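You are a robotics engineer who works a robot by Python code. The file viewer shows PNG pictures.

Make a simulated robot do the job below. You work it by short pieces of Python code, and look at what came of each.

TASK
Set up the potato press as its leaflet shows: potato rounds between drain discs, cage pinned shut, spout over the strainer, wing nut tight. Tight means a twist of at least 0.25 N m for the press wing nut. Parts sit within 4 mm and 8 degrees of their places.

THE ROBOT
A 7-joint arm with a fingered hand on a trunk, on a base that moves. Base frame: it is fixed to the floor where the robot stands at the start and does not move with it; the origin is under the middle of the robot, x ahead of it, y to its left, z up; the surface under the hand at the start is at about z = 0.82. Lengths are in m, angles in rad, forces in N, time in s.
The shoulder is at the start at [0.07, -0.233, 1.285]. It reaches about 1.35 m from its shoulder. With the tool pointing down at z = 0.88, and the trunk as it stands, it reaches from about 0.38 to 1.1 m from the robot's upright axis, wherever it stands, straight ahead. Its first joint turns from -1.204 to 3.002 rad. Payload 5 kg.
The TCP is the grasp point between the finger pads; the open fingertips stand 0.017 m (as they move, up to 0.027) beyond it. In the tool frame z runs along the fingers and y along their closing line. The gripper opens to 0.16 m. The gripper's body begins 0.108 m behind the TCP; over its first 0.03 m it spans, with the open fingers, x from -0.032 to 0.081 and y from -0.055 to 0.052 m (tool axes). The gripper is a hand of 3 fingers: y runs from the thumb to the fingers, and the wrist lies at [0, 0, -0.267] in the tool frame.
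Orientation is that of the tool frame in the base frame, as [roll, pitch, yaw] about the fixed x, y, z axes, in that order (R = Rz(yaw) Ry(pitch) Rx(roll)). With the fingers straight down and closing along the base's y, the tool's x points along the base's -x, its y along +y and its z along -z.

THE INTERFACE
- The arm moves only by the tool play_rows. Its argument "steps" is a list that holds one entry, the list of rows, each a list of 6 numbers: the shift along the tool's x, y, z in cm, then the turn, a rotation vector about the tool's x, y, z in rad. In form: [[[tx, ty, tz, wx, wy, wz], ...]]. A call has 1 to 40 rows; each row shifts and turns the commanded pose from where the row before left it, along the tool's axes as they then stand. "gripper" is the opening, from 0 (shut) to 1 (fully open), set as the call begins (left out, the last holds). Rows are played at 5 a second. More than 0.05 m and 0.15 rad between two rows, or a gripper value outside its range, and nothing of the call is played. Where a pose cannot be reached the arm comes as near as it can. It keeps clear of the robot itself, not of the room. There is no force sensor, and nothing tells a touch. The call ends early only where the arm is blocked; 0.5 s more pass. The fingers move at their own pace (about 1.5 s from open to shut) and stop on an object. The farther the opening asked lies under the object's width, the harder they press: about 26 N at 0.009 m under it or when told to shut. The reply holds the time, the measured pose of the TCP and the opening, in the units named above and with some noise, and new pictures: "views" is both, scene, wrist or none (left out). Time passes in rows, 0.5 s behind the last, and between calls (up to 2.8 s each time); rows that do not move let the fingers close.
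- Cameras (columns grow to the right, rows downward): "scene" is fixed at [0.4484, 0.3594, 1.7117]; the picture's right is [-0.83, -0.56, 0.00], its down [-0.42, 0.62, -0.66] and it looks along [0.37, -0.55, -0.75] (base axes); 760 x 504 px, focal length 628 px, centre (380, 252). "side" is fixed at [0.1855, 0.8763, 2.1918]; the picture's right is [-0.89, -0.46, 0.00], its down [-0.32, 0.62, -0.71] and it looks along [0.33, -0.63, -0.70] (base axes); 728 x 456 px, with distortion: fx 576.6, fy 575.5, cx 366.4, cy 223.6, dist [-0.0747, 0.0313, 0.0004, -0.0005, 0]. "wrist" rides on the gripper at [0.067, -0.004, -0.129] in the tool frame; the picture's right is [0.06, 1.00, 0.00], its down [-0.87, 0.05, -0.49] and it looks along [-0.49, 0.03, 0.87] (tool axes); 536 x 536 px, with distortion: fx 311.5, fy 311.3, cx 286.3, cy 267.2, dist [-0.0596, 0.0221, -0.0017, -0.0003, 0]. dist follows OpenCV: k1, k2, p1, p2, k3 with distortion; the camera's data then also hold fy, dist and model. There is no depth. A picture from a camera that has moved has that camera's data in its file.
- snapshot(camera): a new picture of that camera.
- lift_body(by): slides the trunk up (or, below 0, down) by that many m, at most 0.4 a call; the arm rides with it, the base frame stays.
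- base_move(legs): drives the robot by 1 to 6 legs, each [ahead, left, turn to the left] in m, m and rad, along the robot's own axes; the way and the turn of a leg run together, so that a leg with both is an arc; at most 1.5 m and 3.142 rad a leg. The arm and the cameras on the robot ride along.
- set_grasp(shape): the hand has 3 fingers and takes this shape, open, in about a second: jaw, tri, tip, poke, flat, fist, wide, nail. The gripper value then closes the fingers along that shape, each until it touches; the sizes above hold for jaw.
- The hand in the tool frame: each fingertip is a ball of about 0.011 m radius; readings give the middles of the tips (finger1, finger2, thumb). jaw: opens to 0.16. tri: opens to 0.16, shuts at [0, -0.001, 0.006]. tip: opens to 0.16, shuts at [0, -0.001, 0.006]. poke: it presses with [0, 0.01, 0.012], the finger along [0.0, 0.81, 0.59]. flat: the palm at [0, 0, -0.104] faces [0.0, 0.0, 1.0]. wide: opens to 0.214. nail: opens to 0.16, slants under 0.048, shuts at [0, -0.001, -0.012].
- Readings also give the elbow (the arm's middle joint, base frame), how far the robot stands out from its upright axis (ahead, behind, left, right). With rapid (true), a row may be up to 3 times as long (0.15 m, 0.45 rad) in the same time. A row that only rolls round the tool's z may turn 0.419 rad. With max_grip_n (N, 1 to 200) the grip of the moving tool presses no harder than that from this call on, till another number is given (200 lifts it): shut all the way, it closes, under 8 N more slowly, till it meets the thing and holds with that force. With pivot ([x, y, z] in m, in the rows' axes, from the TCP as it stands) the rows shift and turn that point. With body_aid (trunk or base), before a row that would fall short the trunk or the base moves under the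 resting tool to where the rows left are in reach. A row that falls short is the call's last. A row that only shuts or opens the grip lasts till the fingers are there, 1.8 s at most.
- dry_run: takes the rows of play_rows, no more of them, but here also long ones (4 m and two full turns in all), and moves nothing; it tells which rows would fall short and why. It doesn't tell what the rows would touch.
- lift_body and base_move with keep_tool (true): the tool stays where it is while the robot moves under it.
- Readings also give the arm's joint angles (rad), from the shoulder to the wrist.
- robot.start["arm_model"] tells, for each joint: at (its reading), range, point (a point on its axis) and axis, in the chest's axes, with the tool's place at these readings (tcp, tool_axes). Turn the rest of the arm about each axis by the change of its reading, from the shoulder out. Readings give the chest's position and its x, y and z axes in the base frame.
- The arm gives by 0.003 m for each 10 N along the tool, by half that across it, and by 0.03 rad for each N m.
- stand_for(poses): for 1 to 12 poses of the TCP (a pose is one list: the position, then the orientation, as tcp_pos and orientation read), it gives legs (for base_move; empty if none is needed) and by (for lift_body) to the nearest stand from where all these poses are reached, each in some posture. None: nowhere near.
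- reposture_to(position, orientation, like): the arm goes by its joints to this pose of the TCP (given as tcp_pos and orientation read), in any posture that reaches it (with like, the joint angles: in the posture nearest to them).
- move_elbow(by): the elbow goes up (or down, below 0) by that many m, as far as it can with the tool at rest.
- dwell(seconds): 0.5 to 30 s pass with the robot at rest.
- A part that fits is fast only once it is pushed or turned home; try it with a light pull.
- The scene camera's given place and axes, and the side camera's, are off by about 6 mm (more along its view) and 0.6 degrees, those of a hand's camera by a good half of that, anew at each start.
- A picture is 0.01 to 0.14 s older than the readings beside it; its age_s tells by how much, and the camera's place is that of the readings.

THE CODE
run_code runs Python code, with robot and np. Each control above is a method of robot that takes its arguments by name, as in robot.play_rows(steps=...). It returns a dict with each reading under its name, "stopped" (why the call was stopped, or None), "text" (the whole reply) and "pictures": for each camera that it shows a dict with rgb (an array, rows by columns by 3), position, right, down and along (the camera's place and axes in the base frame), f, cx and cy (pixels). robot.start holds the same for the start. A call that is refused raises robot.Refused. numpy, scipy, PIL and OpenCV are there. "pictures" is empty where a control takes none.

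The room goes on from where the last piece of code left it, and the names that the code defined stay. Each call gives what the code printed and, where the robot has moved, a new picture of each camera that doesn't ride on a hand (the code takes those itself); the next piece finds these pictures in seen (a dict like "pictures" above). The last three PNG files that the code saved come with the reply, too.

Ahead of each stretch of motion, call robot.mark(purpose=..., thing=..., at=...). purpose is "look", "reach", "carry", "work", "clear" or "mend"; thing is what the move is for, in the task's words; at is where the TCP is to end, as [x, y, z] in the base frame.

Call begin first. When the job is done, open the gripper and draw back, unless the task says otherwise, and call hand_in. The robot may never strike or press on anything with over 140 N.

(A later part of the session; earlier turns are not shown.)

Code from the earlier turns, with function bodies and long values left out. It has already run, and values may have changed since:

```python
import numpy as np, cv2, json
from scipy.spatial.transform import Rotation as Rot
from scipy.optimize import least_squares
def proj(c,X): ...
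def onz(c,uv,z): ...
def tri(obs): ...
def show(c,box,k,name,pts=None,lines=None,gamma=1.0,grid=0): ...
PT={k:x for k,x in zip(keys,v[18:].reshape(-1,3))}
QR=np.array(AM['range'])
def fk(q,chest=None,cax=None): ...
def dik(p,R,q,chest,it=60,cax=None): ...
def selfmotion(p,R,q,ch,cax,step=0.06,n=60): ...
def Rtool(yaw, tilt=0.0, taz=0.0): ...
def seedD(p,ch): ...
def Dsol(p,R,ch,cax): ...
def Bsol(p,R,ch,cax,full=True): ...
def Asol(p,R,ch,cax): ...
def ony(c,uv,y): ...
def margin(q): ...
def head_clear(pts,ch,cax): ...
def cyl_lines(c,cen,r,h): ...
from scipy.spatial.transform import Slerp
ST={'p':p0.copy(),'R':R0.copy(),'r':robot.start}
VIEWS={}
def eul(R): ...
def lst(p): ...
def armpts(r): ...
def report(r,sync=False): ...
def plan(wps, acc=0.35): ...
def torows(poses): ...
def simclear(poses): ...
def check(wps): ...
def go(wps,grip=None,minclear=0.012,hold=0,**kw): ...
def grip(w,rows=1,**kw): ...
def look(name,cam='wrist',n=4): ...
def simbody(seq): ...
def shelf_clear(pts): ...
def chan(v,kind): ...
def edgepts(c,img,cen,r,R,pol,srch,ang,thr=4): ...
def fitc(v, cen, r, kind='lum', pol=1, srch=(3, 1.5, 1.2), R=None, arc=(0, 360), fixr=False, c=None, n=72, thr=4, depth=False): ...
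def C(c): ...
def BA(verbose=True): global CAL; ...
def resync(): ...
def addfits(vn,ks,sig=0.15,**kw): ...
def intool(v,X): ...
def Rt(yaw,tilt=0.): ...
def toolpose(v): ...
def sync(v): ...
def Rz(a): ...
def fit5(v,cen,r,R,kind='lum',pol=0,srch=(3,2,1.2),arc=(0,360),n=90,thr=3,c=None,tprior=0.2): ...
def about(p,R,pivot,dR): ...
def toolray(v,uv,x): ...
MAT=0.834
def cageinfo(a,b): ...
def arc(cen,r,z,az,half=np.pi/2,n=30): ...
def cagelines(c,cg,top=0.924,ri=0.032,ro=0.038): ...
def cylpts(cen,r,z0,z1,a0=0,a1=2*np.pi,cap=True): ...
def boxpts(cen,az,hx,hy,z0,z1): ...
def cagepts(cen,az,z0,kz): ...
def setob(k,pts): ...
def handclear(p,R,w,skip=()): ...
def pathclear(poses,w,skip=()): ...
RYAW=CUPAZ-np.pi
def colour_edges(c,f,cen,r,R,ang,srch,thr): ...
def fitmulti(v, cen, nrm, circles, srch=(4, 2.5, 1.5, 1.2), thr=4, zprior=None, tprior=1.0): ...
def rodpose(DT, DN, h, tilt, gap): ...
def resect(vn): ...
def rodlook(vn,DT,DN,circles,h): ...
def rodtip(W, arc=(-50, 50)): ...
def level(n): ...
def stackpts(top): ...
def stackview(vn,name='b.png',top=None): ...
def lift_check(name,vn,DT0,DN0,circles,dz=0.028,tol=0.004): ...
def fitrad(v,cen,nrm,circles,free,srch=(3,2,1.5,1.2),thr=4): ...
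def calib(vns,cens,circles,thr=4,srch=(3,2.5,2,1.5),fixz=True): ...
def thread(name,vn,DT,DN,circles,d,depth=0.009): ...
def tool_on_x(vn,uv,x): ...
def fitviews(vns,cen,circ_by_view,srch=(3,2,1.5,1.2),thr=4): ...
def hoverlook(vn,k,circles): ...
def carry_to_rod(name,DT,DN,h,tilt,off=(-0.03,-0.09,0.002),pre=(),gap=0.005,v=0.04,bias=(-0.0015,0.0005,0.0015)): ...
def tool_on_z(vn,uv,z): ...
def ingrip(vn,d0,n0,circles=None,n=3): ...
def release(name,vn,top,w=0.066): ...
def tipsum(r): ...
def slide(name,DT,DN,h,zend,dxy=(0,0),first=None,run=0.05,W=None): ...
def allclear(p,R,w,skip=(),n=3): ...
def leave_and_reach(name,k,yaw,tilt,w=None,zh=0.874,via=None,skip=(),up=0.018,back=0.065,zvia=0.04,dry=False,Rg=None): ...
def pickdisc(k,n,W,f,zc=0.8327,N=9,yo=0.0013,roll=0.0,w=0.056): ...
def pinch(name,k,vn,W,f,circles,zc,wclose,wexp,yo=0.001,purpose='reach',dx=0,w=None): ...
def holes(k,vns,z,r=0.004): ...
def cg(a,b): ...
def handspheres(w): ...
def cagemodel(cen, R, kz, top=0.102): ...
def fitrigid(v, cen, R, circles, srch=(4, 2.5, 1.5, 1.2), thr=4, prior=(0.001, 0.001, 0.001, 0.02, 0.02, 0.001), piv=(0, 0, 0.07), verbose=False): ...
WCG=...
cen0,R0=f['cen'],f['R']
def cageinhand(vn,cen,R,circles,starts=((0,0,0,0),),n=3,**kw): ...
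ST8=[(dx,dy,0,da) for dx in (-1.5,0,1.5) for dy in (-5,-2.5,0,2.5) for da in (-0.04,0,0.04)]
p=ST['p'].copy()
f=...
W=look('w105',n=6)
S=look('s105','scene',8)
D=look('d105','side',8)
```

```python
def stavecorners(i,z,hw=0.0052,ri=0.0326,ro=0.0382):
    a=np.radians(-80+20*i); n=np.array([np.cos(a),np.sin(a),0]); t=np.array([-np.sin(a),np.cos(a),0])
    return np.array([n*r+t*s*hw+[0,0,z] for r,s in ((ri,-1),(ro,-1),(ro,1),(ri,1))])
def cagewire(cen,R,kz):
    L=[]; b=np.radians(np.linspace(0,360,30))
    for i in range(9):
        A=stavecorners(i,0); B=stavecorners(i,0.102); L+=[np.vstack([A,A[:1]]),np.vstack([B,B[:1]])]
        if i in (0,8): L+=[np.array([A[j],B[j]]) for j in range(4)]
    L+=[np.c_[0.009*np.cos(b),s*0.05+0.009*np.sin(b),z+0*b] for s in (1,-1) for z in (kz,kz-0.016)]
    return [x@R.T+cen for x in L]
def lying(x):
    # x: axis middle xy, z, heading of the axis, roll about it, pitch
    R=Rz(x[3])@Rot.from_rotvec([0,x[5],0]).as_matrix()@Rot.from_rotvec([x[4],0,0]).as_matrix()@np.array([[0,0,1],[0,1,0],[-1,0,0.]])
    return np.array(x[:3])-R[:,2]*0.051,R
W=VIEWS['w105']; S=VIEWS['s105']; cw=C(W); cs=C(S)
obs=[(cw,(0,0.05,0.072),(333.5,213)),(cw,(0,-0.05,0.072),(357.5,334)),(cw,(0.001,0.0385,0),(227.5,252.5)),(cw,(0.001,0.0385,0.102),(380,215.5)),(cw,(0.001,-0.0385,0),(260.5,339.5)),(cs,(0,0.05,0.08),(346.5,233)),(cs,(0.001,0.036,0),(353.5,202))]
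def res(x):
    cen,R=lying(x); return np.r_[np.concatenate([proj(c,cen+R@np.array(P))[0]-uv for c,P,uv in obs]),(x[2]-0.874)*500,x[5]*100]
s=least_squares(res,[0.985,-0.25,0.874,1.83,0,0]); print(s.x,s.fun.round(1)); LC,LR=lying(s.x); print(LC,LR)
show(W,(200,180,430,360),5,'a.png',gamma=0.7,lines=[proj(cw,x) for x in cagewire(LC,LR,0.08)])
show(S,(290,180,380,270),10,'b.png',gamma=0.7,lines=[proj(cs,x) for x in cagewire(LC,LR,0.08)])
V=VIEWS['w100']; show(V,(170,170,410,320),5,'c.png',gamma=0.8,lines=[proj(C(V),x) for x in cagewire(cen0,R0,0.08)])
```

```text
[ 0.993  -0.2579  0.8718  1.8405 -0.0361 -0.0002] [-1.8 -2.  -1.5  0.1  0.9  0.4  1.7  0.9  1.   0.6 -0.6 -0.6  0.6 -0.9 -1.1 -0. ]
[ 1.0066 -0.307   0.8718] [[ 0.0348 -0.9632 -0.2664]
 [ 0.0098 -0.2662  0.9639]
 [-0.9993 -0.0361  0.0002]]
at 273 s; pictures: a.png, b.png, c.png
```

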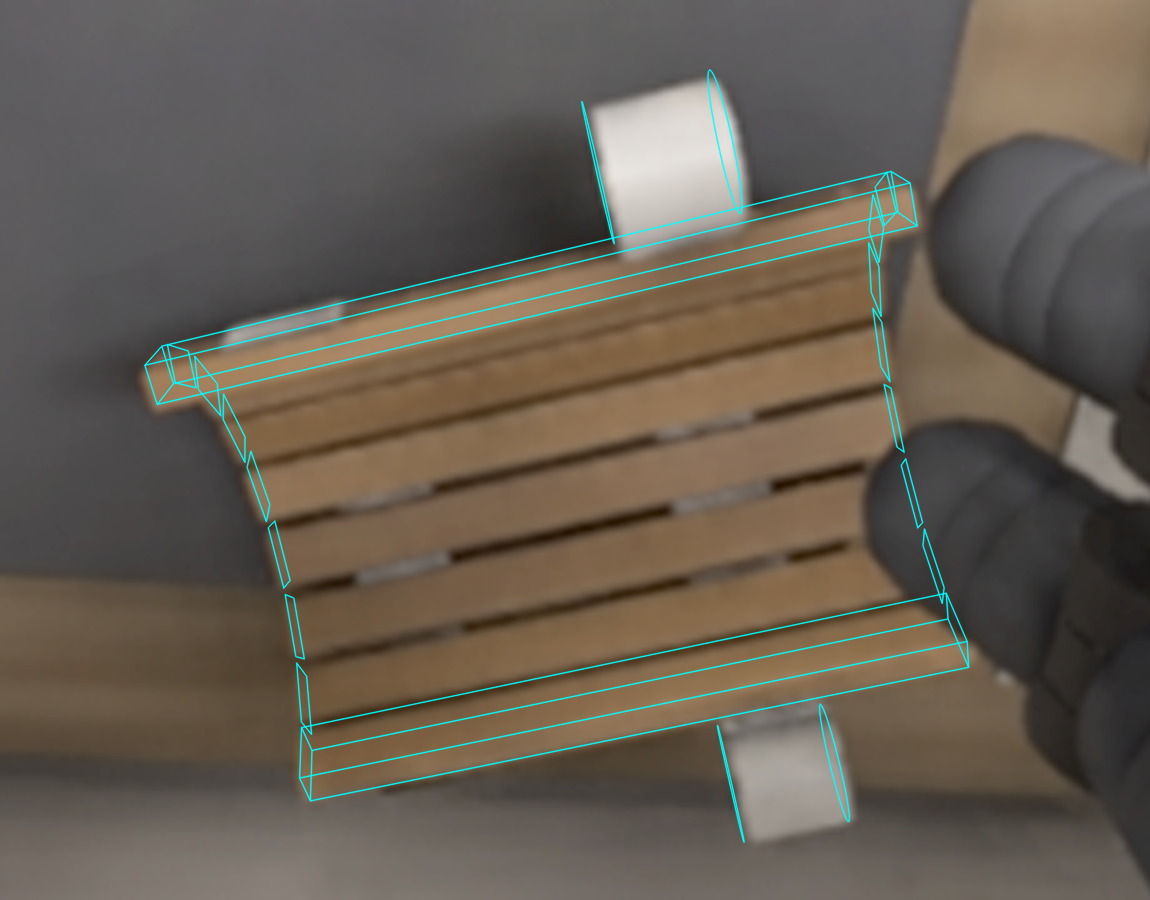

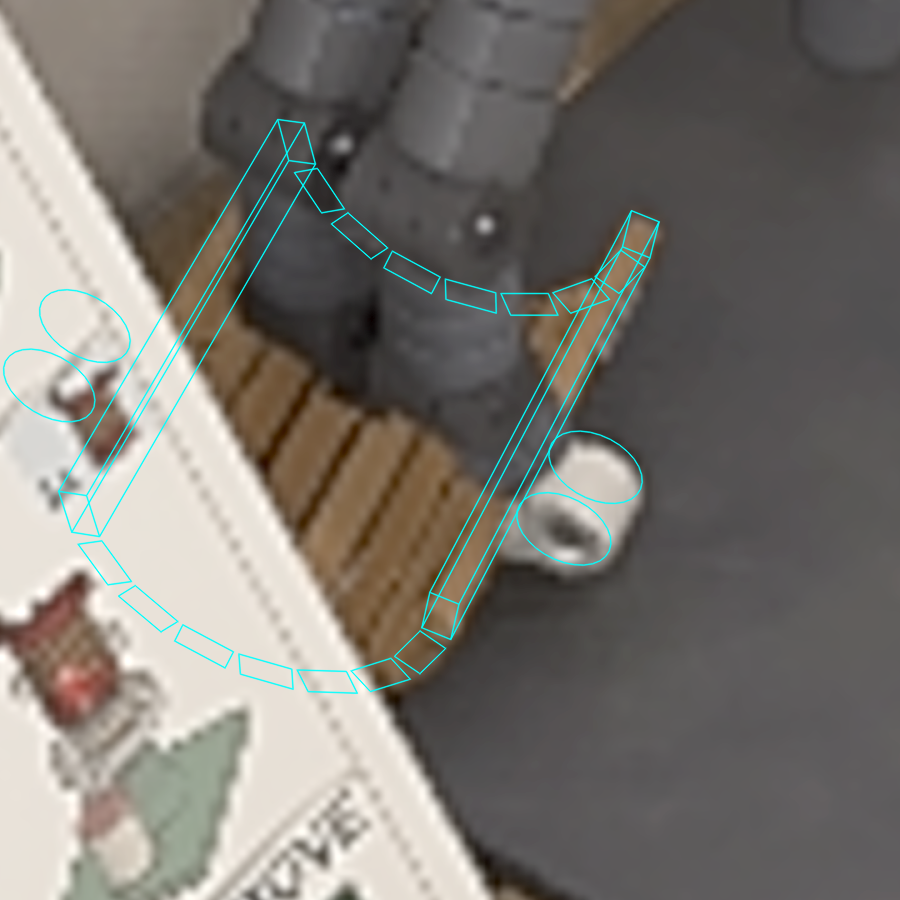

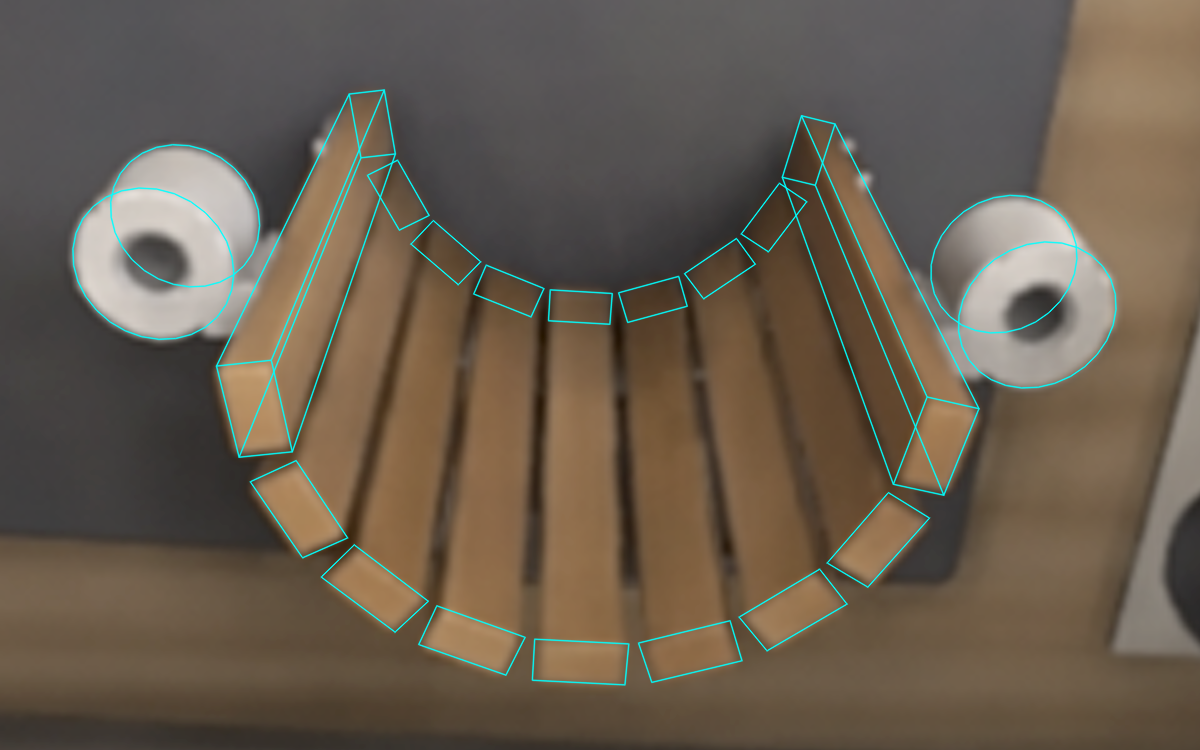

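```python
print([j['range'] for j in robot.start['arm_model']['joints']] if 'joints' in robot.start['arm_model'] else robot.start['arm_model'])
for uv,x in [((468,228),0.026),((126,241),0.012),((30,285),0.014),((532,277),0.027)]:
    print(tool_on_x('w105',uv,x))
print(ST['r']['fingertips'],ST['r']['joint angles'])
```

```text
{'at': [-0.13544, 2.27992, 0.29548, 2.27713, -1.14127, 0.57805, 0.99431], 'range': [[-1.15192, 2.96706], [-0.40143, 2.56563], [-2.56563, 2.56563], [0.03491, 2.51327], [-1.46608, 1.46608], [-2.00713, 2.00713], [-3.00197, 3.00197]], 'point': [[0.067, -0.1389, 0.0014], [0.067, -0.2268, 0.0018], [0.0815, -0.3541, 0.1112], [0.1523, -0.6441, 0.3698], [0.4704, -0.3917, 0.2414], [0.5138, -0.4205, 0.1629], [0.514, -0.4209, 0.1079]], 'axis': [[0.0, -1.0, 0.005], [-0.9912, 0.0007, 0.1327], [0.0864, -0.7557, 0.6492], [-0.1923, 0.6267, 0.7552], [0.7001, -0.4516, 0.5531], [0.5451, 0.8384, -0.0055], [0.0036, -0.009, -1.0]], 'slides': [False, False, False, False, False, False, False], 'tcp': [0.5148, -0.4228, -0.1038], 'tool_axes': [[-1.0, 0.0, -0.0036], [0.0001, 1.0, -0.009], [0.0036, -0.009, -1.0]]}
[ 0.026   0.0736 -0.0154]
[ 0.012  -0.0639 -0.0169]
[ 0.014  -0.0757 -0.0545]
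[ 0.027   0.0715 -0.0556]
[[0.0148, 0.0566, 0.0061], [-0.0143, 0.056, 0.0057], [-0.0013, -0.0576, 0.0051]] [2.356, 0.03, -2.196, 1.354, -1.183, 0.881, 0.955]
at 273 s; pictures: none, as the robot has not moved
```

```python
r=ST['r']; ch=np.array(r['chest position']); cax=np.array(r['chest axes']); qn=np.array(r['joint angles']); print(QR.T)
def Gc(lam):
    # tool axes in the cage's frame for the grip across the edge staves
    l=np.radians(lam); z=np.array([np.cos(l),0,-np.sin(l)]); x=np.array([np.sin(l),0,np.cos(l)]); return np.c_[x,np.cross(z,x),z]
def g2pose(cen,R,lam,zc=0.036,xc=0.006):
    Rg=R@Gc(lam); return cen+R@[xc,0,zc]-Rg[:,2]*0.006,Rg
FLOOR=0.917; PC=np.r_[PT['rodbot'][:2],FLOOR]; PR=Rz(RYAW)
for lam in (0,10,20):
    for dz in (0,0.14):
        p,R=g2pose(PC+[0,0,dz],PR,lam); sols=[]
        rng=np.random.default_rng(0)
        for t in range(25):
            q0=qn+rng.normal(size=7)*[0.4,0.3,0.4,0.4,0.8,0.8,2.0]; q,e=dik(p,R,np.clip(q0,QR[:,0],QR[:,1]),ch,cax=cax)
            if e<1e-3: sols.append(q)
        print(lam,dz,p,len(sols))
        for q in sorted(sols,key=lambda q:np.abs(q-qn)[:6].sum())[:4]:
            pts=fk(q,ch,cax)[2]; print('    ',q.round(2),'elbow',pts[3].round(2),'shelf',round(shelf_clear(pts),3),'head',round(head_clear(pts,ch,cax),3))
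```

```text
[[-1.1519 -0.4014 -2.5656  0.0349 -1.4661 -2.0071 -3.002 ]
 [ 2.9671  2.5656  2.5656  2.5133  1.4661  2.0071  3.002 ]]
0 0 [0.7325 0.0363 0.953 ] 0
0 0.14 [0.7325 0.0363 1.093 ] 0
10 0 [0.7326 0.0362 0.954 ] 0
10 0.14 [0.7326 0.0362 1.094 ] 10
     [ 2.97 -0.32 -1.7   2.09 -1.41 -0.12 -0.75] elbow [ 0.29 -0.16  1.46] shelf 0.303 head -0.05
     [ 2.97 -0.32 -1.7   2.09 -1.41 -0.12 -0.75] elbow [ 0.29 -0.16  1.46] shelf 0.303 head -0.05
     [ 2.97 -0.32 -1.7   2.09 -1.41 -0.12 -0.75] elbow [ 0.29 -0.16  1.46] shelf 0.303 head -0.05
     [ 2.97 -0.32 -1.7   2.09 -1.41 -0.12 -0.75] elbow [ 0.29 -0.16  1.46] shelf 0.302 head -0.05
20 0 [0.7329 0.0362 0.9551] 0
20 0.14 [0.7329 0.0362 1.0951] 10
     [ 2.97 -0.24 -1.71  2.04 -1.28  0.02 -0.88] elbow [ 0.28 -0.19  1.47] shelf 0.261 head -0.022
     [ 2.97 -0.24 -1.71  2.04 -1.28  0.02 -0.88] elbow [ 0.28 -0.19  1.47] shelf 0.261 head -0.022
     [ 2.97 -0.24 -1.71  2.04 -1.28  0.02 -0.88] elbow [ 0.28 -0.2   1.47] shelf 0.261 head -0.022
     [ 2.96 -0.24 -1.7   2.04 -1.29  0.02 -0.88] elbow [ 0.28 -0.2   1.47] shelf 0.261 head -0.022
at 273 s; pictures: none, as the robot has not moved
```

```python
show(VIEWS['w28'],(0,150,536,400),2.6,'a.png',gamma=0.55,grid=20); print(VIEWS['w28']['read']['fingertips'])
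def G3(lam):
    l=np.radians(lam); a=np.radians(80); t=np.array([np.sin(a),-np.cos(a),0]); zc=np.array([0,0,1.])
    z=t*np.cos(l)-zc*np.sin(l); x=zc*np.cos(l)+t*np.sin(l); return np.c_[x,np.cross(z,x),z]
def g3pose(cen,R,lam,zc=0.047,dep=0.0005):
    a=np.radians(80); n=np.array([np.cos(a),np.sin(a),0]); t=np.array([np.sin(a),-np.cos(a),0]); Rg=R@G3(lam)
    return cen+R@(n*0.0354+t*dep+[0,0,zc])+Rg[:,2]*0.012,Rg
LAM=14
pp,Rp=g3pose(LC,LR,LAM); print(pp,eul(Rp)); q1,e=dik(pp,Rp,qn,ch,cax=cax); print(q1.round(2),e)
def track(poses,q):
    out=[]
    for p,R in poses:
        q,e=dik(p,R,q,ch,cax=cax); pts=fk(q,ch,cax)[2]; out.append((q,e,shelf_clear(pts),pts))
    return out
for xy in [(0.76,-0.30),(0.76,-0.40)]:
  for az in (0.5,0.9,1.3,1.6,1.84):
    pe,Re=g3pose(np.r_[xy,MAT],Rz(az),LAM); sl=Slerp([0,1],Rot.from_matrix([Rp,Re]))
    T=track([(pp+(pe-pp)*t+[0,0,0.06*np.sin(np.pi*t)],sl(t).as_matrix()) for t in np.linspace(0,1,16)],q1)
    Q=np.array([t[0] for t in T]); print(xy,az,T[-1][0].round(2),'err',round(max(t[1] for t in T),3),'margin',round(min((Q-QR[:,0]).min(),(QR[:,1]-Q).min()),2),'shelf',round(min(t[2] for t in T),3),'wrist',T[-1][3][4].round(2),T[-1][3][5].round(2),'elb',T[-1][3][3].round(2))
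```

```text
[[0.0145, 0.0211, -0.0123], [-0.0149, 0.0206, -0.0119], [0.0007, -0.0278, -0.0123]]
[ 0.9639 -0.2731  0.8525] [2.9246802227742683, 0.2386294137967555, 1.7883717018529706]
[ 2.2   0.11 -1.97  1.54 -1.3   0.31  2.38] 4.224731679877605e-08
(0.76, -0.3) 0.5 [ 0.46  0.06 -0.12  2.46 -1.47 -0.98  3.  ] err 0.139 margin 0.0 shelf 0.128 wrist [ 0.53 -0.44  0.86] [ 0.55 -0.35  0.86] elb [ 0.39 -0.44  0.46]
(0.76, -0.3) 0.9 [ 0.57  0.28 -0.05  2.36 -1.47 -0.36  3.  ] err 0.069 margin 0.0 shelf 0.128 wrist [ 0.54 -0.54  0.91] [ 0.58 -0.45  0.89] elb [ 0.38 -0.58  0.51]
(0.76, -0.3) 1.3 [ 0.84  0.76 -0.47  2.26 -0.99  0.2   3.  ] err 0.0 margin 0.0 shelf 0.128 wrist [ 0.57 -0.58  0.97] [ 0.62 -0.51  0.94] elb [ 0.32 -0.79  0.69]
(0.76, -0.3) 1.6 [ 1.48  1.01 -1.39  2.11 -0.41  0.65  2.97] err 0.0 margin 0.03 shelf 0.128 wrist [ 0.62 -0.6   0.97] [ 0.69 -0.54  0.94] elb [ 0.29 -0.86  0.92]
(0.76, -0.3) 1.84 [ 1.47  0.92 -1.35  1.97 -0.56  0.92  2.8 ] err 0.0 margin 0.17 shelf 0.128 wrist [ 0.68 -0.6   0.98] [ 0.75 -0.55  0.94] elb [ 0.34 -0.85  0.92]
(0.76, -0.4) 0.5 [ 0.47  0.23  0.06  2.42 -1.47 -0.72  3.  ] err 0.107 margin 0.0 shelf 0.128 wrist [ 0.5  -0.54  0.87] [ 0.55 -0.46  0.87] elb [ 0.35 -0.54  0.47]
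(0.76, -0.4) 0.9 [ 0.59  0.44  0.08  2.31 -1.47 -0.16  3.  ] err 0.035 margin 0.0 shelf 0.128 wrist [ 0.51 -0.62  0.94] [ 0.57 -0.55  0.92] elb [ 0.35 -0.66  0.54]
(0.76, -0.4) 1.3 [ 1.21  1.16 -1.06  2.18 -0.5   0.46  3.  ] err 0.0 margin 0.0 shelf 0.128 wrist [ 0.55 -0.66  0.97] [ 0.62 -0.61  0.94] elb [ 0.19 -0.88  0.87]
(0.76, -0.4) 1.6 [ 1.51  1.11 -1.42  2.01 -0.44  0.84  2.89] err 0.0 margin 0.12 shelf 0.128 wrist [ 0.61 -0.69  0.98] [ 0.69 -0.64  0.94] elb [ 0.24 -0.88  0.93]
(0.76, -0.4) 1.84 [ 1.52  1.01 -1.4   1.86 -0.65  1.1   2.67] err 0.0 margin 0.17 shelf 0.128 wrist [ 0.68 -0.69  0.99] [ 0.75 -0.65  0.94] elb [ 0.29 -0.86  0.94]
at 273 s; pictures: a.png
```

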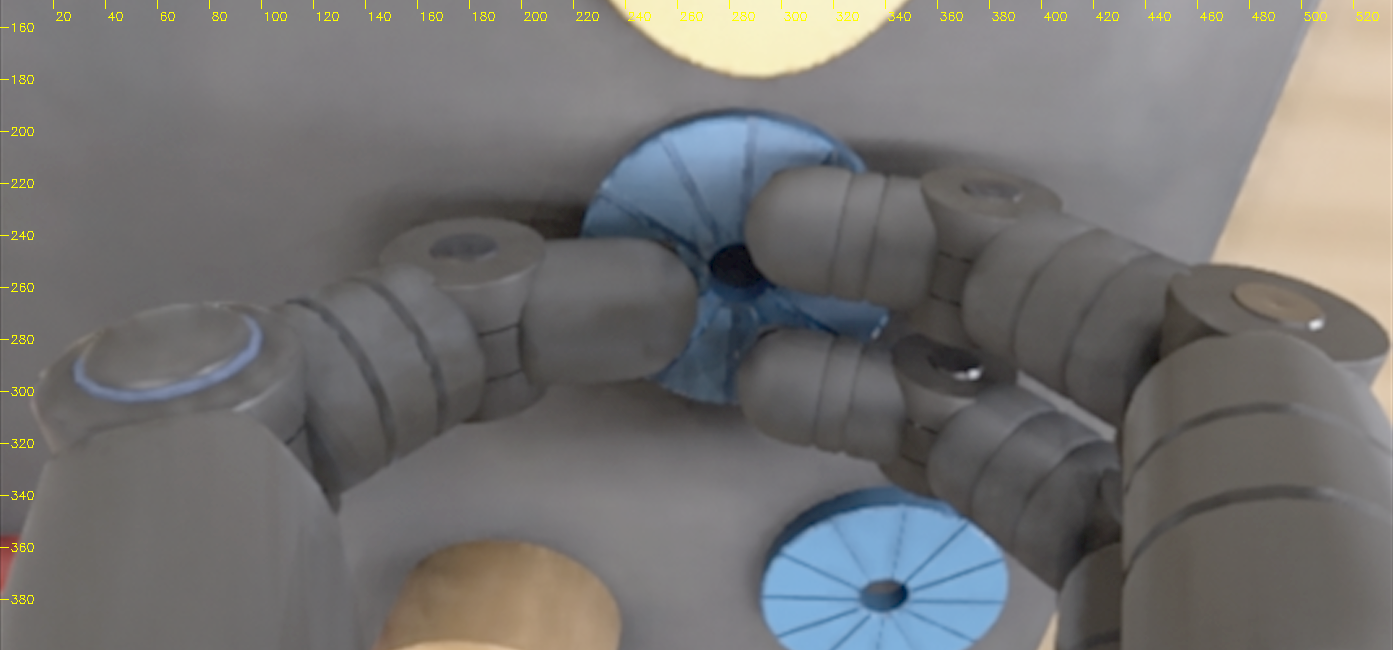

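```python
for xy,az in [((0.76,-0.30),1.84),((0.76,-0.25),2.1),((0.80,-0.25),1.84),((0.76,-0.10),1.84)]:
    pe,Re=g3pose(np.r_[xy,MAT],Rz(az),LAM); ss=selfmotion(pe,Re,np.array([1.47,0.92,-1.35,1.97,-0.56,0.92,2.8]),ch,cax,0.2,20); print(xy,az)
    for q in ss[::2]:
        pts=fk(q,ch,cax)[2]; print('   ',q.round(2),'elb',pts[3].round(2),'w5',pts[4].round(2),'head',round(head_clear(pts,ch,cax),2))
D=VIEWS['d105']; cd=C(D); L=[]
for z in (0.83,):
    for x in np.arange(0.0,1.01,0.2): L.append(proj(cd,np.c_[np.full(20,x),np.linspace(-1.2,-0.4,20),np.full(20,z)]))
    for y in np.arange(-1.2,-0.39,0.2): L.append(proj(cd,np.c_[np.linspace(0,1,20),np.full(20,y),np.full(20,z)]))
show(VIEWS['d0'],(380,40,728,320),3.5,'a.png',lines=L)
S0=VIEWS['s0']; show(S0,(440,0,760,300),3.5,'b.png',grid=20)
```

```text
(0.76, -0.3) 1.84
    [ 1.83  0.92 -1.88  1.98 -0.12  0.95  2.98] elb [ 0.33 -0.84  1.03] w5 [ 0.68 -0.61  0.97] head 0.28
    [ 1.65  0.94 -1.61  1.98 -0.34  0.94  2.89] elb [ 0.33 -0.85  0.97] w5 [ 0.68 -0.6   0.97] head 0.29
    [ 1.47  0.92 -1.35  1.97 -0.56  0.92  2.8 ] elb [ 0.34 -0.85  0.92] w5 [ 0.68 -0.6   0.98] head 0.3
    [ 1.3   0.87 -1.09  1.96 -0.79  0.89  2.72] elb [ 0.35 -0.83  0.86] w5 [ 0.69 -0.61  0.99] head 0.31
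    [ 1.14  0.79 -0.84  1.94 -1.03  0.84  2.65] elb [ 0.37 -0.81  0.8 ] w5 [ 0.69 -0.61  0.99] head 0.32
    [ 1.02  0.67 -0.6   1.92 -1.27  0.76  2.58] elb [ 0.4  -0.77  0.73] w5 [ 0.7  -0.61  0.99] head 0.32
(0.76, -0.25) 2.1
    [ 1.15  0.55 -0.75  1.77 -1.44  0.91  2.35] elb [ 0.48 -0.73  0.77] w5 [ 0.78 -0.55  1.01] head 0.3
    [ 1.28  0.65 -0.98  1.81 -1.18  1.01  2.43] elb [ 0.45 -0.77  0.83] w5 [ 0.77 -0.55  1.01] head 0.3
    [ 1.41  0.72 -1.21  1.83 -0.92  1.08  2.53] elb [ 0.43 -0.8   0.89] w5 [ 0.76 -0.55  1.  ] head 0.29
    [ 1.55  0.76 -1.44  1.85 -0.66  1.12  2.65] elb [ 0.42 -0.81  0.94] w5 [ 0.75 -0.55  0.99] head 0.28
    [ 1.69  0.77 -1.66  1.86 -0.39  1.15  2.78] elb [ 0.41 -0.81  0.99] w5 [ 0.75 -0.55  0.98] head 0.28
    [ 1.83  0.76 -1.88  1.87 -0.12  1.16  2.91] elb [ 0.41 -0.8   1.04] w5 [ 0.74 -0.55  0.97] head 0.27
(0.8, -0.25) 1.84
    [ 1.73  0.82 -1.74  1.92 -0.2   0.9   2.97] elb [ 0.39 -0.82  1.  ] w5 [ 0.72 -0.56  0.97] head 0.28
    [ 1.56  0.82 -1.48  1.92 -0.44  0.88  2.87] elb [ 0.39 -0.82  0.94] w5 [ 0.72 -0.56  0.98] head 0.29
    [ 1.39  0.79 -1.23  1.91 -0.67  0.85  2.78] elb [ 0.4  -0.81  0.88] w5 [ 0.73 -0.56  0.98] head 0.3
    [ 1.24  0.72 -0.98  1.89 -0.92  0.8   2.69] elb [ 0.42 -0.79  0.82] w5 [ 0.73 -0.56  0.99] head 0.31
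    [ 1.11  0.62 -0.74  1.87 -1.16  0.72  2.61] elb [ 0.44 -0.76  0.76] w5 [ 0.74 -0.56  0.99] head 0.31
    [ 1.    0.48 -0.51  1.84 -1.41  0.63  2.55] elb [ 0.47 -0.7   0.7 ] w5 [ 0.75 -0.57  0.99] head 0.31
(0.76, -0.1) 1.84
    [ 1.53  0.67 -1.45  2.07 -0.38  0.59  2.99] elb [ 0.46 -0.78  0.93] w5 [ 0.7  -0.43  0.97] head 0.28
    [ 1.35  0.63 -1.2   2.06 -0.61  0.56  2.92] elb [ 0.47 -0.76  0.85] w5 [ 0.71 -0.43  0.97] head 0.29
    [ 1.18  0.55 -0.96  2.05 -0.86  0.52  2.85] elb [ 0.48 -0.73  0.78] w5 [ 0.71 -0.43  0.98] head 0.3
    [ 1.04  0.43 -0.72  2.03 -1.11  0.46  2.79] elb [ 0.5  -0.68  0.71] w5 [ 0.72 -0.43  0.98] head 0.31
    [ 0.93  0.27 -0.51  2.01 -1.37  0.38  2.75] elb [ 0.52 -0.6   0.64] w5 [ 0.72 -0.43  0.98] head 0.31
at 273 s; pictures: a.png, b.png
```

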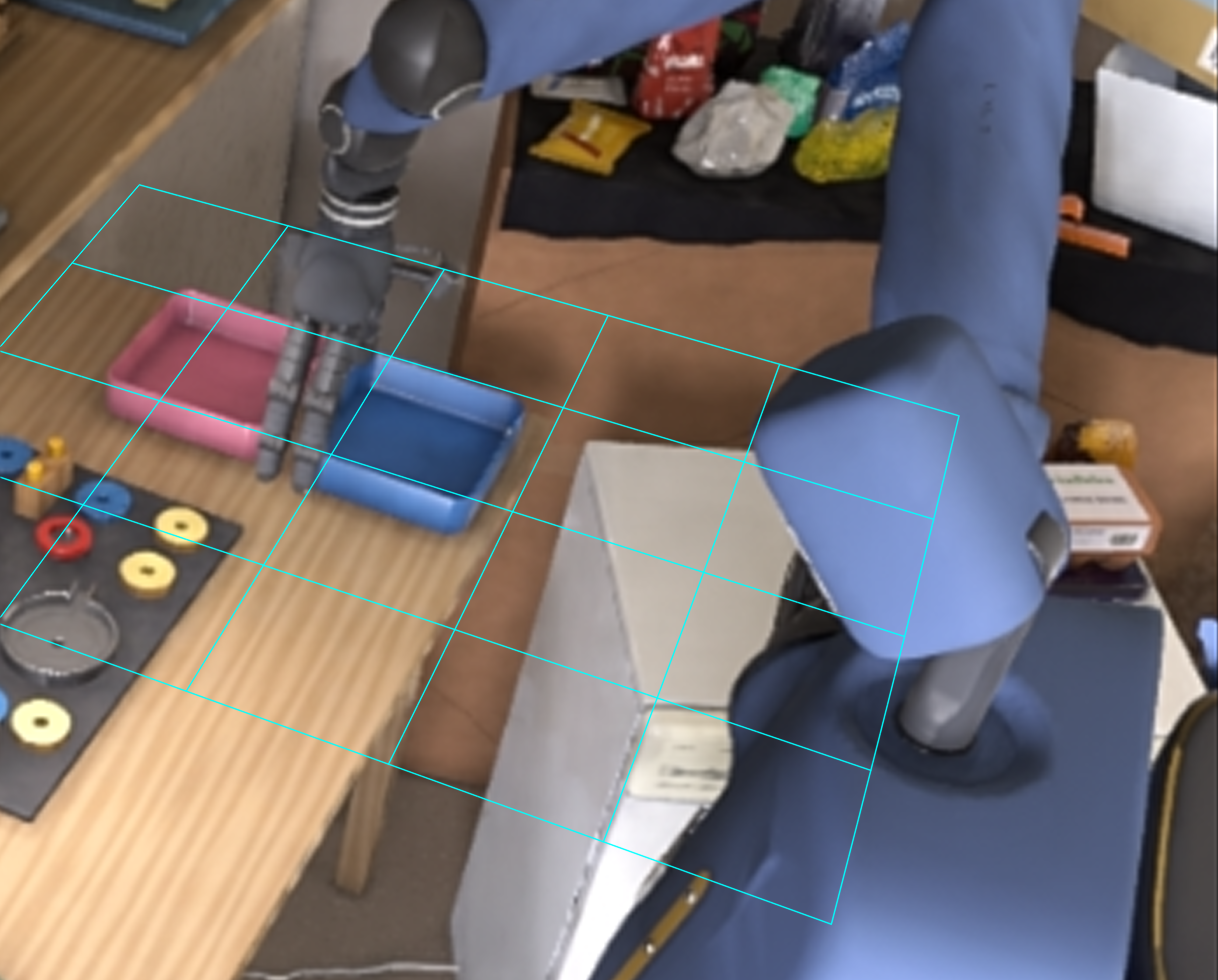

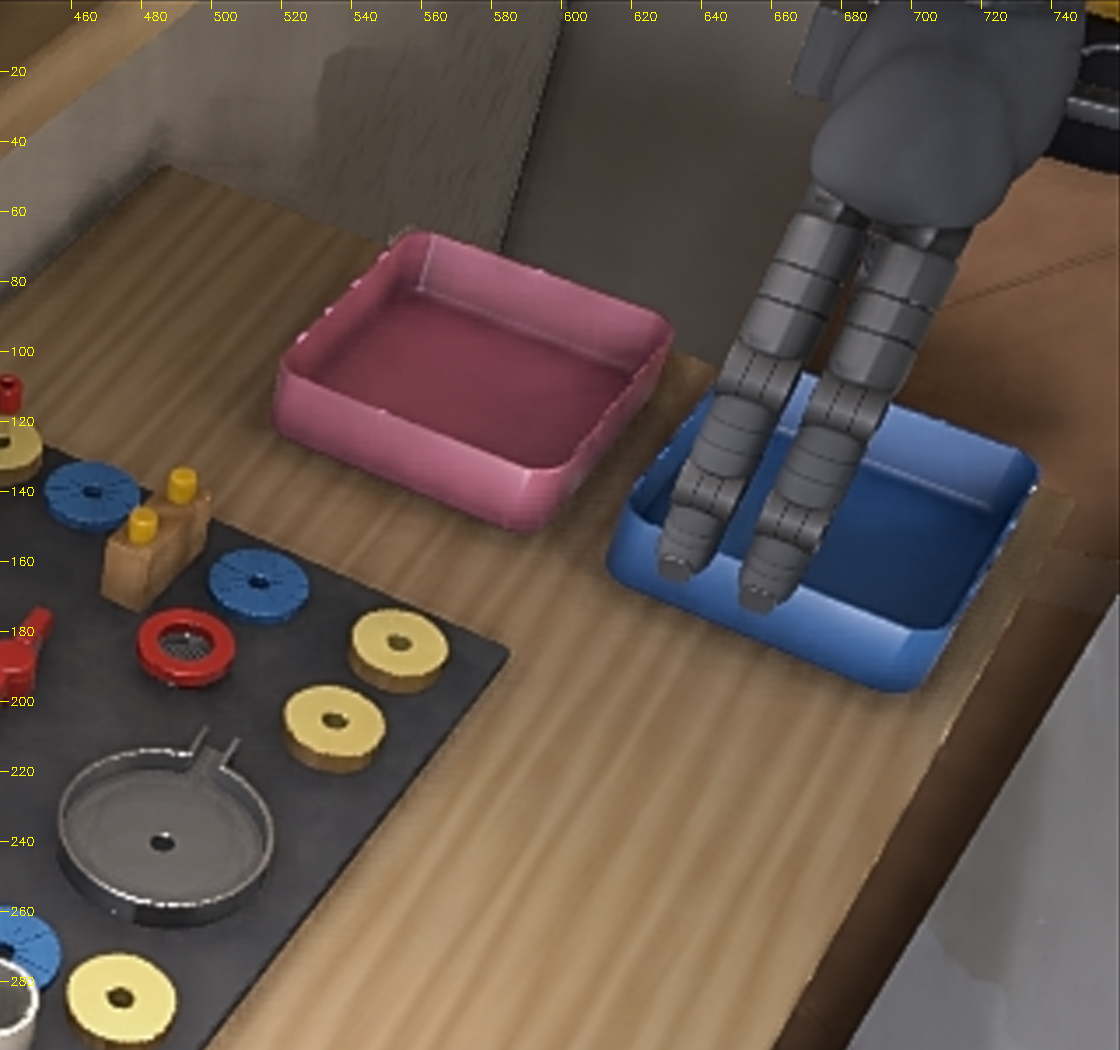

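```python
cd=C(VIEWS['d0']); cs=C(VIEWS['s0']); u=lambda x,y:(380+x/3.5,40+y/3.5)
b=np.array(onz(cd,u(452,925),0.0)).reshape(-1); print('cabinet foot',b)
for z in (0.75,0.8,0.85,0.9): print(z,onz(cd,u(590,442),z),onz(cd,u(645,708),z))
print('bin corner',tri([(cd,u(460,497)),(cs,(440+935/3.5,628/3.5))]))
for uv,x in [((380,223),0.026),((177,245),0.012),((64,286),0.014),((491,266),0.027)]: print(tool_on_x('w28',uv,x))
print(tool_on_z('w28',(268,267),-0.012),tool_on_z('w28',(286,240),-0.012))
```

```text
cabinet foot [ 0.3535 -0.9357  0.    ]
0.75 [ 0.3654 -1.0596  0.75  ] [ 0.2063 -0.6657  0.75  ]
0.8 [ 0.3592 -0.9923  0.8   ] [ 0.2056 -0.612   0.8   ]
0.85 [ 0.3529 -0.9249  0.85  ] [ 0.2048 -0.5583  0.85  ]
0.9 [ 0.3466 -0.8575  0.9   ] [ 0.2041 -0.5046  0.9   ]
bin corner (array([ 0.4429, -0.7283,  0.8845]), [array([ 0. , -0.1]), array([-0. ,  0.2])])
[ 0.026   0.0369 -0.0165]
[ 0.012  -0.0428 -0.0179]
[ 0.014  -0.0657 -0.054 ]
[ 0.027   0.0622 -0.0501]
[ 0.0009 -0.0062 -0.012 ] [ 0.0143  0.0008 -0.012 ]
at 273 s; pictures: none, as the robot has not moved
```

```python
for uv,x in [((487,231),0.026),((92.5,240),0.012),((15,297),0.014)]: print(tool_on_x('w100',uv,x))
def handspheres(w):
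    I=lambda v:np.interp(w,[0.003,0.048,0.057,0.072,0.0926,0.13,0.16],v); yt=w/2+0.011; zt=np.interp(w,[0.048,0.0535,0.057,0.062,0.072],[-0.012,-0.007,-0.0055,-0.001,0.006]); S_=[]
    def chain(P,r):
        for (a,b),rr in zip(zip(P[:-1],P[1:]),r):
            for t in np.linspace(0,1,7): S_.append(np.r_[np.array(a)*(1-t)+np.array(b)*t,rr])
    for x in (0.015,-0.015): chain([(x,yt,zt),(x,I([0.038,0.060,0.062,0.063,0.0736,0.081,0.088]),-0.017),(x,I([0.062,0.073,0.074,0.072,0.072,0.072,0.074]),-0.055),(x,0.04,-0.105)],[0.0105,0.0125,0.013])
    chain([(0,-yt-0.001,zt),(0,-I([0.040,0.060,0.060,0.057,0.064,0.078,0.088]),-0.018),(0,-I([0.065,0.075,0.0755,0.075,0.076,0.078,0.08]),-0.056),(0,-0.04,-0.108)],[0.0112,0.013,0.015])
    for y in np.linspace(-0.025,0.025,5): S_.append([0,y,-0.134,0.031])
    S_+=[[0.068,-0.004,-0.133,0.019],[0.045,-0.004,-0.14,0.009],[0,0,-0.17,0.036],[0,0,-0.21,0.036],[0,0,-0.267,0.045],[-0.04,-0.01,-0.165,0.016]]
    return np.array(S_)
def cagecloud(kz): return cagepts([0,0,0],0,0,kz)
CW=cagecloud(0.080); setob('wcage',CW@LR.T+LC)
def armclear(pts):
    t=np.linspace(0,1,12)[:,None]; best=9
    for a,b,r in [(pts[1],pts[3],0.07),(pts[3],pts[4],0.055),(pts[4],pts[5],0.05)]:
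        P=a+(b-a)*t; x,y,z=P.T
        for lo,hi in [((0.43,-0.97,0),(1.1,0.6,0.834)),((0.44,-0.95,0),(0.88,-0.72,0.887)),((-0.3,-1.2,0),(0.36,-0.55,0.848)),((0.825,-0.63,0),(0.86,-0.55,0.892)),((0.92,-0.59,0),(0.98,-0.47,0.937))]:
            d=np.linalg.norm(np.maximum(0,np.maximum(np.array(lo)-P,P-np.array(hi))),axis=1).min()-r; best=min(best,d)
    return best
for lam in (10,14,18):
    pp,Rp=g3pose(LC,LR,lam); print(lam,allclear(pp,Rp,0.026,n=3),allclear(pp-Rp[:,2]*0.03,Rp,0.026,n=3))
LAM=16; pp,Rp=g3pose(LC,LR,LAM)
for dz in (0,0.08,0.14):
  ch2=ch+[0,0,dz]; q1,e=dik(pp,Rp,qn,ch2,cax=cax)
  for xy,az in [((0.76,-0.30),1.84),((0.75,-0.27),2.1),((0.73,-0.27),2.35)]:
    pe,Re=g3pose(np.r_[xy,MAT],Rz(az),LAM); sl=Slerp([0,1],Rot.from_matrix([Rp,Re])); q=q1; out=[]
    for t in np.linspace(0,1,16):
        q,e=dik(pp+(pe-pp)*t+[0,0,0.06*np.sin(np.pi*t)],sl(t).as_matrix(),q,ch2,cax=cax); pts=fk(q,ch2,cax)[2]; out.append((e,min((q-QR[:,0]).min(),(QR[:,1]-q).min()),shelf_clear(pts),armclear(pts)))
    out=np.array(out); print(dz,xy,az,q.round(2),'err',out[:,0].max().round(3),'margin,shelf,arm',out[:,1:].min(0).round(3),'elb',pts[3].round(2),allclear(pe,Re,0.026,['wcage'],2))
```

```text
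[ 0.026   0.0805 -0.0174]
[ 0.012  -0.0772 -0.0178]
[ 0.014  -0.0755 -0.0608]
10 [(6.7, 'wcage'), (22.8, 'block'), (29.1, 'leaflet')] [(7.3, 'wcage'), (34.7, 'block'), (47.5, 'leaflet')]
14 [(6.7, 'wcage'), (22.7, 'leaflet'), (23.8, 'block')] [(5.7, 'wcage'), (35.9, 'block'), (42.1, 'leaflet')]
18 [(6.7, 'wcage'), (16.7, 'leaflet'), (24.9, 'block')] [(4.2, 'wcage'), (36.6, 'leaflet'), (37.0, 'block')]
0 (0.76, -0.3) 1.84 [ 1.5   0.92 -1.37  1.97 -0.59  0.91  2.8 ] err 0.0 margin,shelf,arm [0.157 0.124 0.004] elb [ 0.34 -0.85  0.93] [(31.6, 'block'), (60.5, 'pin2')]
0 (0.75, -0.27) 2.1 [ 1.54  0.78 -1.38  1.86 -0.79  1.12  2.57] err 0.0 margin,shelf,arm [ 0.157  0.124 -0.01 ] elb [ 0.41 -0.81  0.94] [(38.6, 'block'), (38.7, 'pin2')]
0 (0.73, -0.27) 2.35 [ 1.67  0.67 -1.53  1.75 -1.06  1.35  2.19] err 0.0 margin,shelf,arm [0.157 0.124 0.031] elb [ 0.46 -0.78  0.99] [(38.0, 'rcage'), (43.9, 'pin2')]
0.08 (0.76, -0.3) 1.84 [ 1.47  0.92 -1.49  1.96 -0.54  0.88  2.69] err 0.0 margin,shelf,arm [0.202 0.079 0.047] elb [ 0.34 -0.85  0.99] [(31.6, 'block'), (60.5, 'pin2')]
0.08 (0.75, -0.27) 2.1 [ 1.52  0.78 -1.51  1.85 -0.74  1.09  2.47] err 0.0 margin,shelf,arm [0.202 0.079 0.024] elb [ 0.41 -0.81  1.  ] [(38.6, 'block'), (38.7, 'pin2')]
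0.08 (0.73, -0.27) 2.35 [ 1.65  0.66 -1.66  1.75 -0.99  1.31  2.11] err 0.0 margin,shelf,arm [0.202 0.079 0.031] elb [ 0.46 -0.78  1.06] [(38.0, 'rcage'), (43.9, 'pin2')]
0.14 (0.76, -0.3) 1.84 [ 1.44  0.91 -1.57  1.94 -0.52  0.87  2.6 ] err 0.0 margin,shelf,arm [0.235 0.048 0.047] elb [ 0.34 -0.84  1.04] [(31.6, 'block'), (60.5, 'pin2')]
0.14 (0.75, -0.27) 2.1 [ 1.49  0.77 -1.6   1.83 -0.72  1.07  2.39] err 0.0 margin,shelf,arm [0.235 0.048 0.024] elb [ 0.41 -0.81  1.05] [(38.6, 'block'), (38.7, 'pin2')]
0.14 (0.73, -0.27) 2.35 [ 1.62  0.65 -1.75  1.73 -0.96  1.28  2.05] err 0.0 margin,shelf,arm [0.235 0.048 0.031] elb [ 0.47 -0.77  1.1 ] [(38.0, 'rcage'), (43.9, 'pin2')]
at 273 s; pictures: none, as the robot has not moved
```

```python
sync(VIEWS['w105']); LAM=15; pp,Rp=g3pose(LC,LR,LAM); hov=pp-Rp[:,2]*0.036
wps=[(hov+[-0.004,-0.003,0.025],Rp,0.04,0.012),(hov,Rp,0.012)]
poses=check(wps); cl=[allclear(a,b,max(0.028,0.0926-0.02*i),n=1)[0] for i,(a,b) in enumerate(poses)]; print(cl)
assert min(cl)[0]>4
robot.mark(purpose='mend',thing='cage half with the white knuckles',at=lst(hov)); go(wps,grip=0.028,max_grip_n=20,hold=1)
W=look('w106'); c=C(W); print(toolpose(W)[0],hov)
show(W,(100,60,470,400),3.2,'a.png',gamma=0.7,lines=[proj(c,x) for x in cagewire(LC,LR,0.08)],grid=20)
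show(W,(100,60,470,400),3.2,'b.png',gamma=0.7,grid=20)
```

```text
15 rows; clear (np.float64(0.078), np.float64(0.078), array([ 2.26,  0.08, -1.97,  1.54, -1.31,  0.36,  2.39]), np.float64(0.0))
every row is in reach
fingertips at the last pose, as now bent (base frame): [[1.008, -0.238, 0.89], [1.014, -0.266, 0.898], [0.9, -0.282, 0.87]]
[(28.3, 'leaflet'), (29.7, 'wcage'), (28.7, 'leaflet'), (29.3, 'leaflet'), (28.7, 'leaflet'), (29.0, 'leaflet'), (31.1, 'leaflet'), (34.7, 'leaflet'), (38.6, 'leaflet'), (38.0, 'wcage'), (35.2, 'wcage'), (33.1, 'wcage'), (26.1, 'wcage'), (14.9, 'wcage'), (9.6, 'wcage')]
15 rows; clear (np.float64(0.078), np.float64(0.078), array([ 2.26,  0.08, -1.97,  1.54, -1.31,  0.36,  2.39]), np.float64(0.0))
t 277.0 tcp [ 0.953  -0.2661  0.8861] err mm [-1.5  0.1 -0.5] rot [-1. -4. -2.] w 0.0278 stop None
   q [2.328, 0.051, -2.077, 1.566, -1.199, 0.424, 2.44] elb [0.5264, -0.4633, 1.3191] chest z 0.9448 shelf 0.098 tips [[0.0149, 0.0249, -0.0121], [-0.0148, 0.025, -0.0114], [0.0008, -0.0264, -0.013]]
[ 0.9539 -0.2661  0.8875] [ 0.9545 -0.2662  0.8866]
at 277 s; pictures: scene, side, a.png, b.png
```

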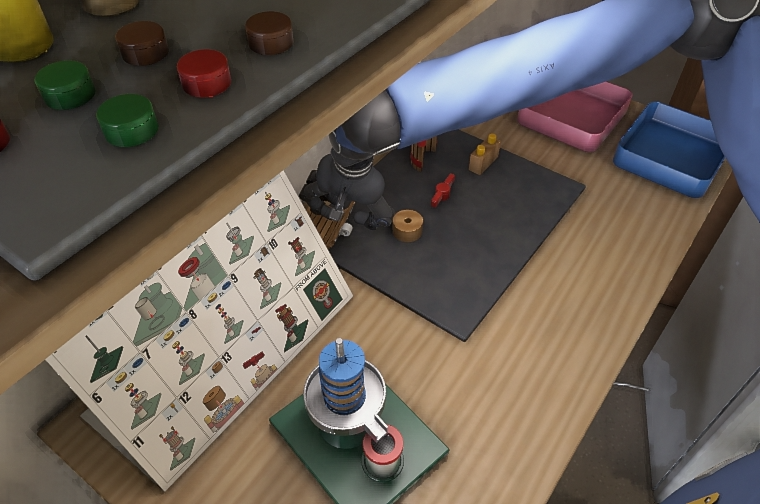

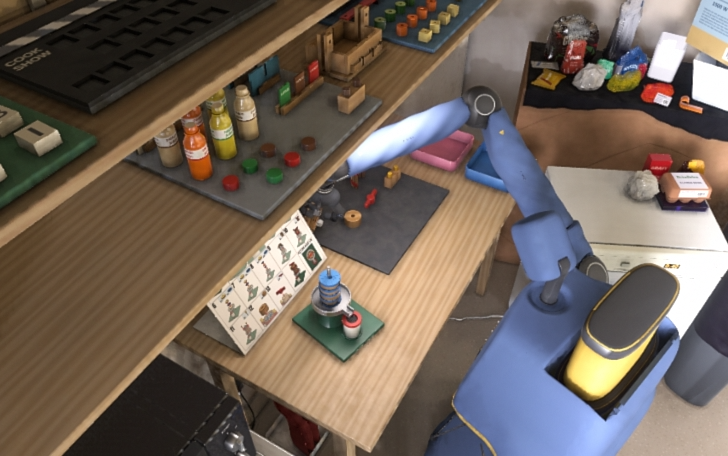

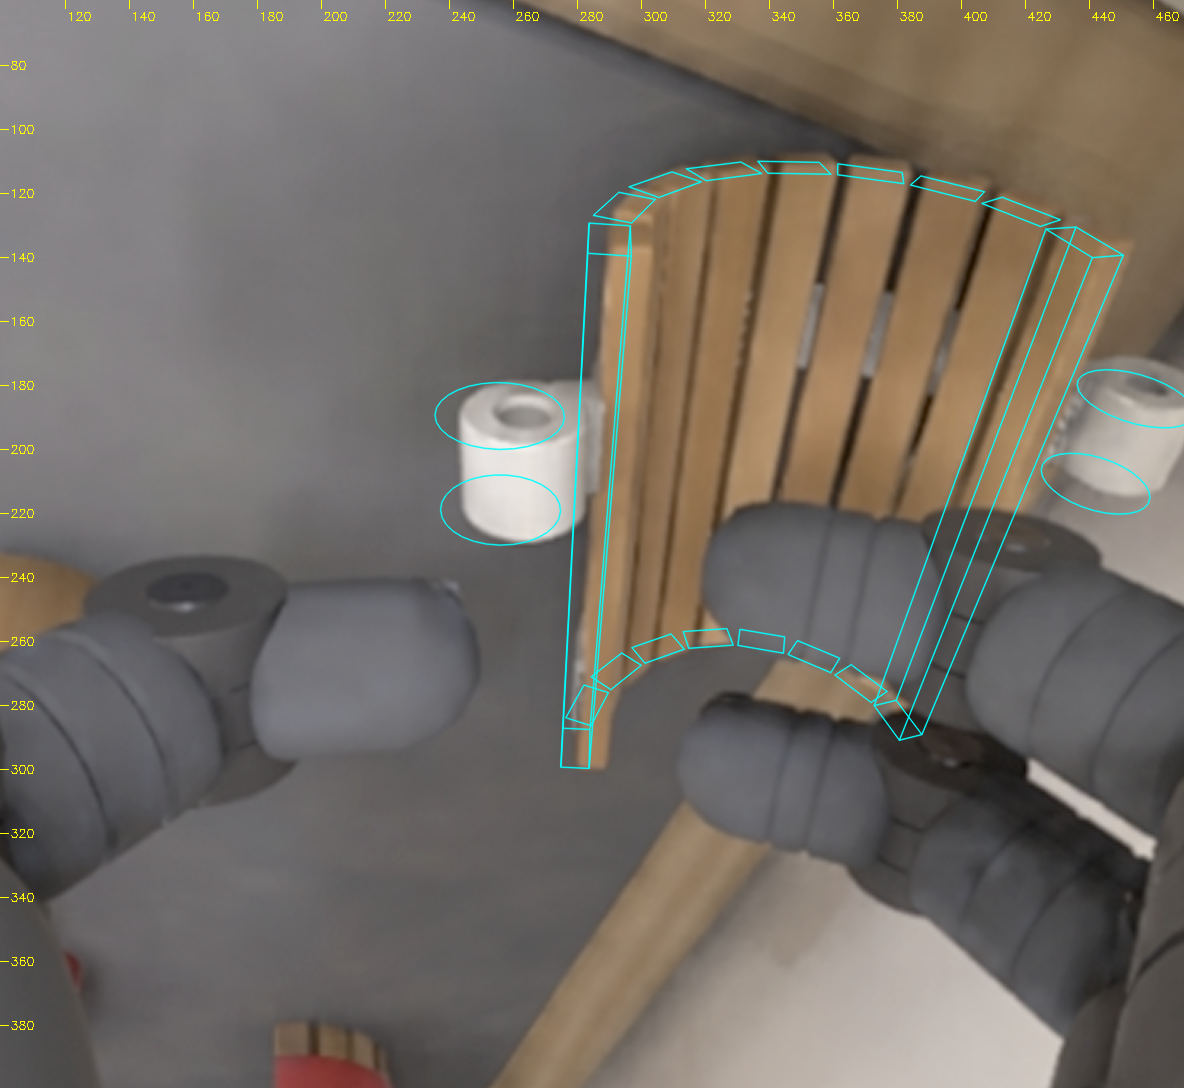

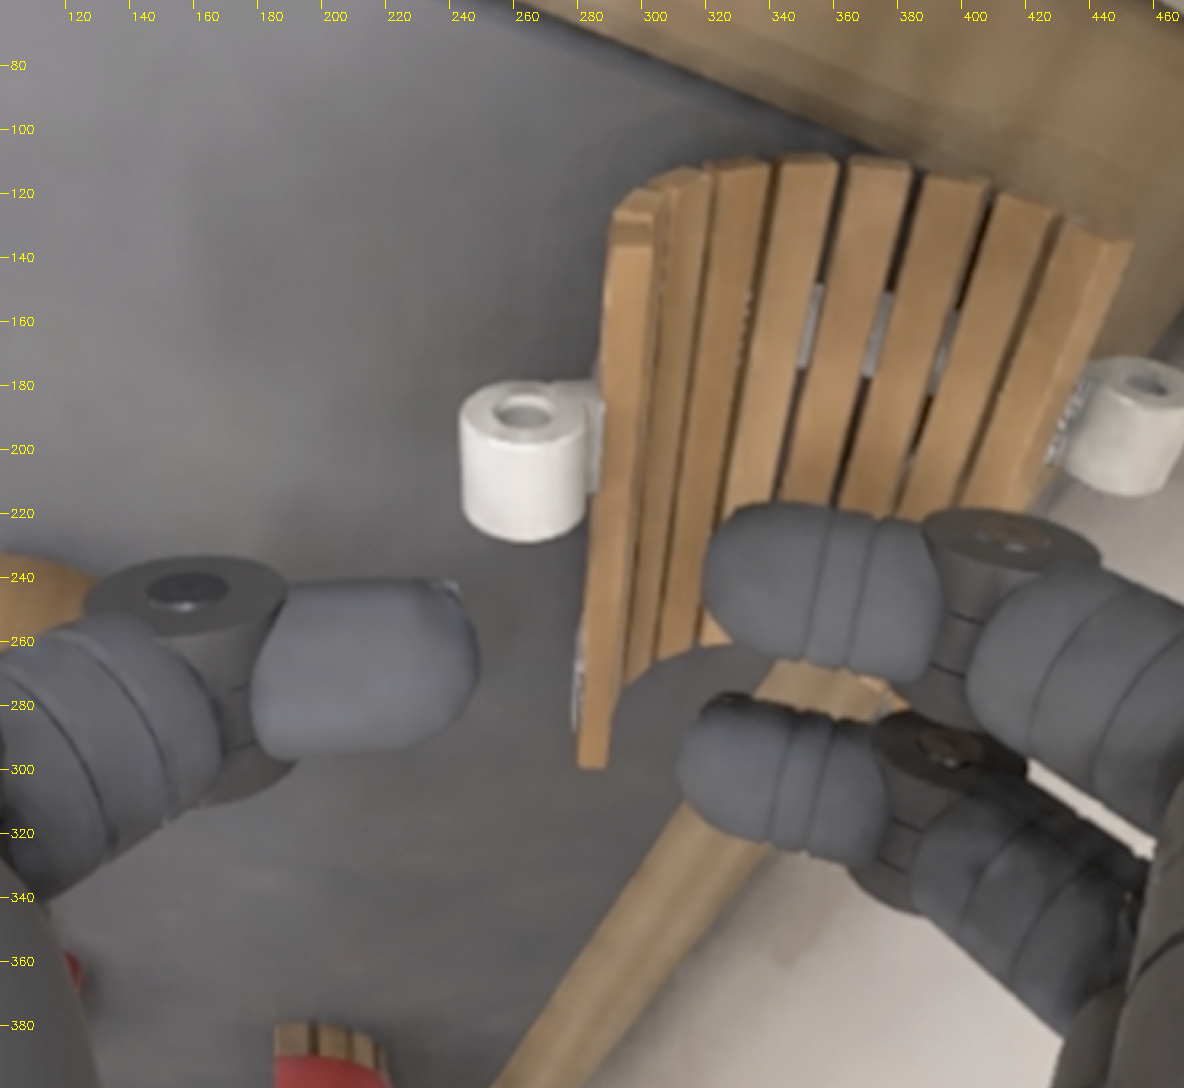

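```python
W=look('w107',n=6)
c=C(W)
show(W,(180,60,536,400),3,'a.png',gamma=0.8,lines=[proj(c,x) for x in cagewire(LC,LR,0.080)],grid=20)
show(W,(180,60,536,400),3,'b.png',gamma=0.8,grid=20)
show(W,(0,0,536,536),2,'c.png',gamma=0.8)
```

```text
at 277 s; pictures: a.png, b.png, c.png
```

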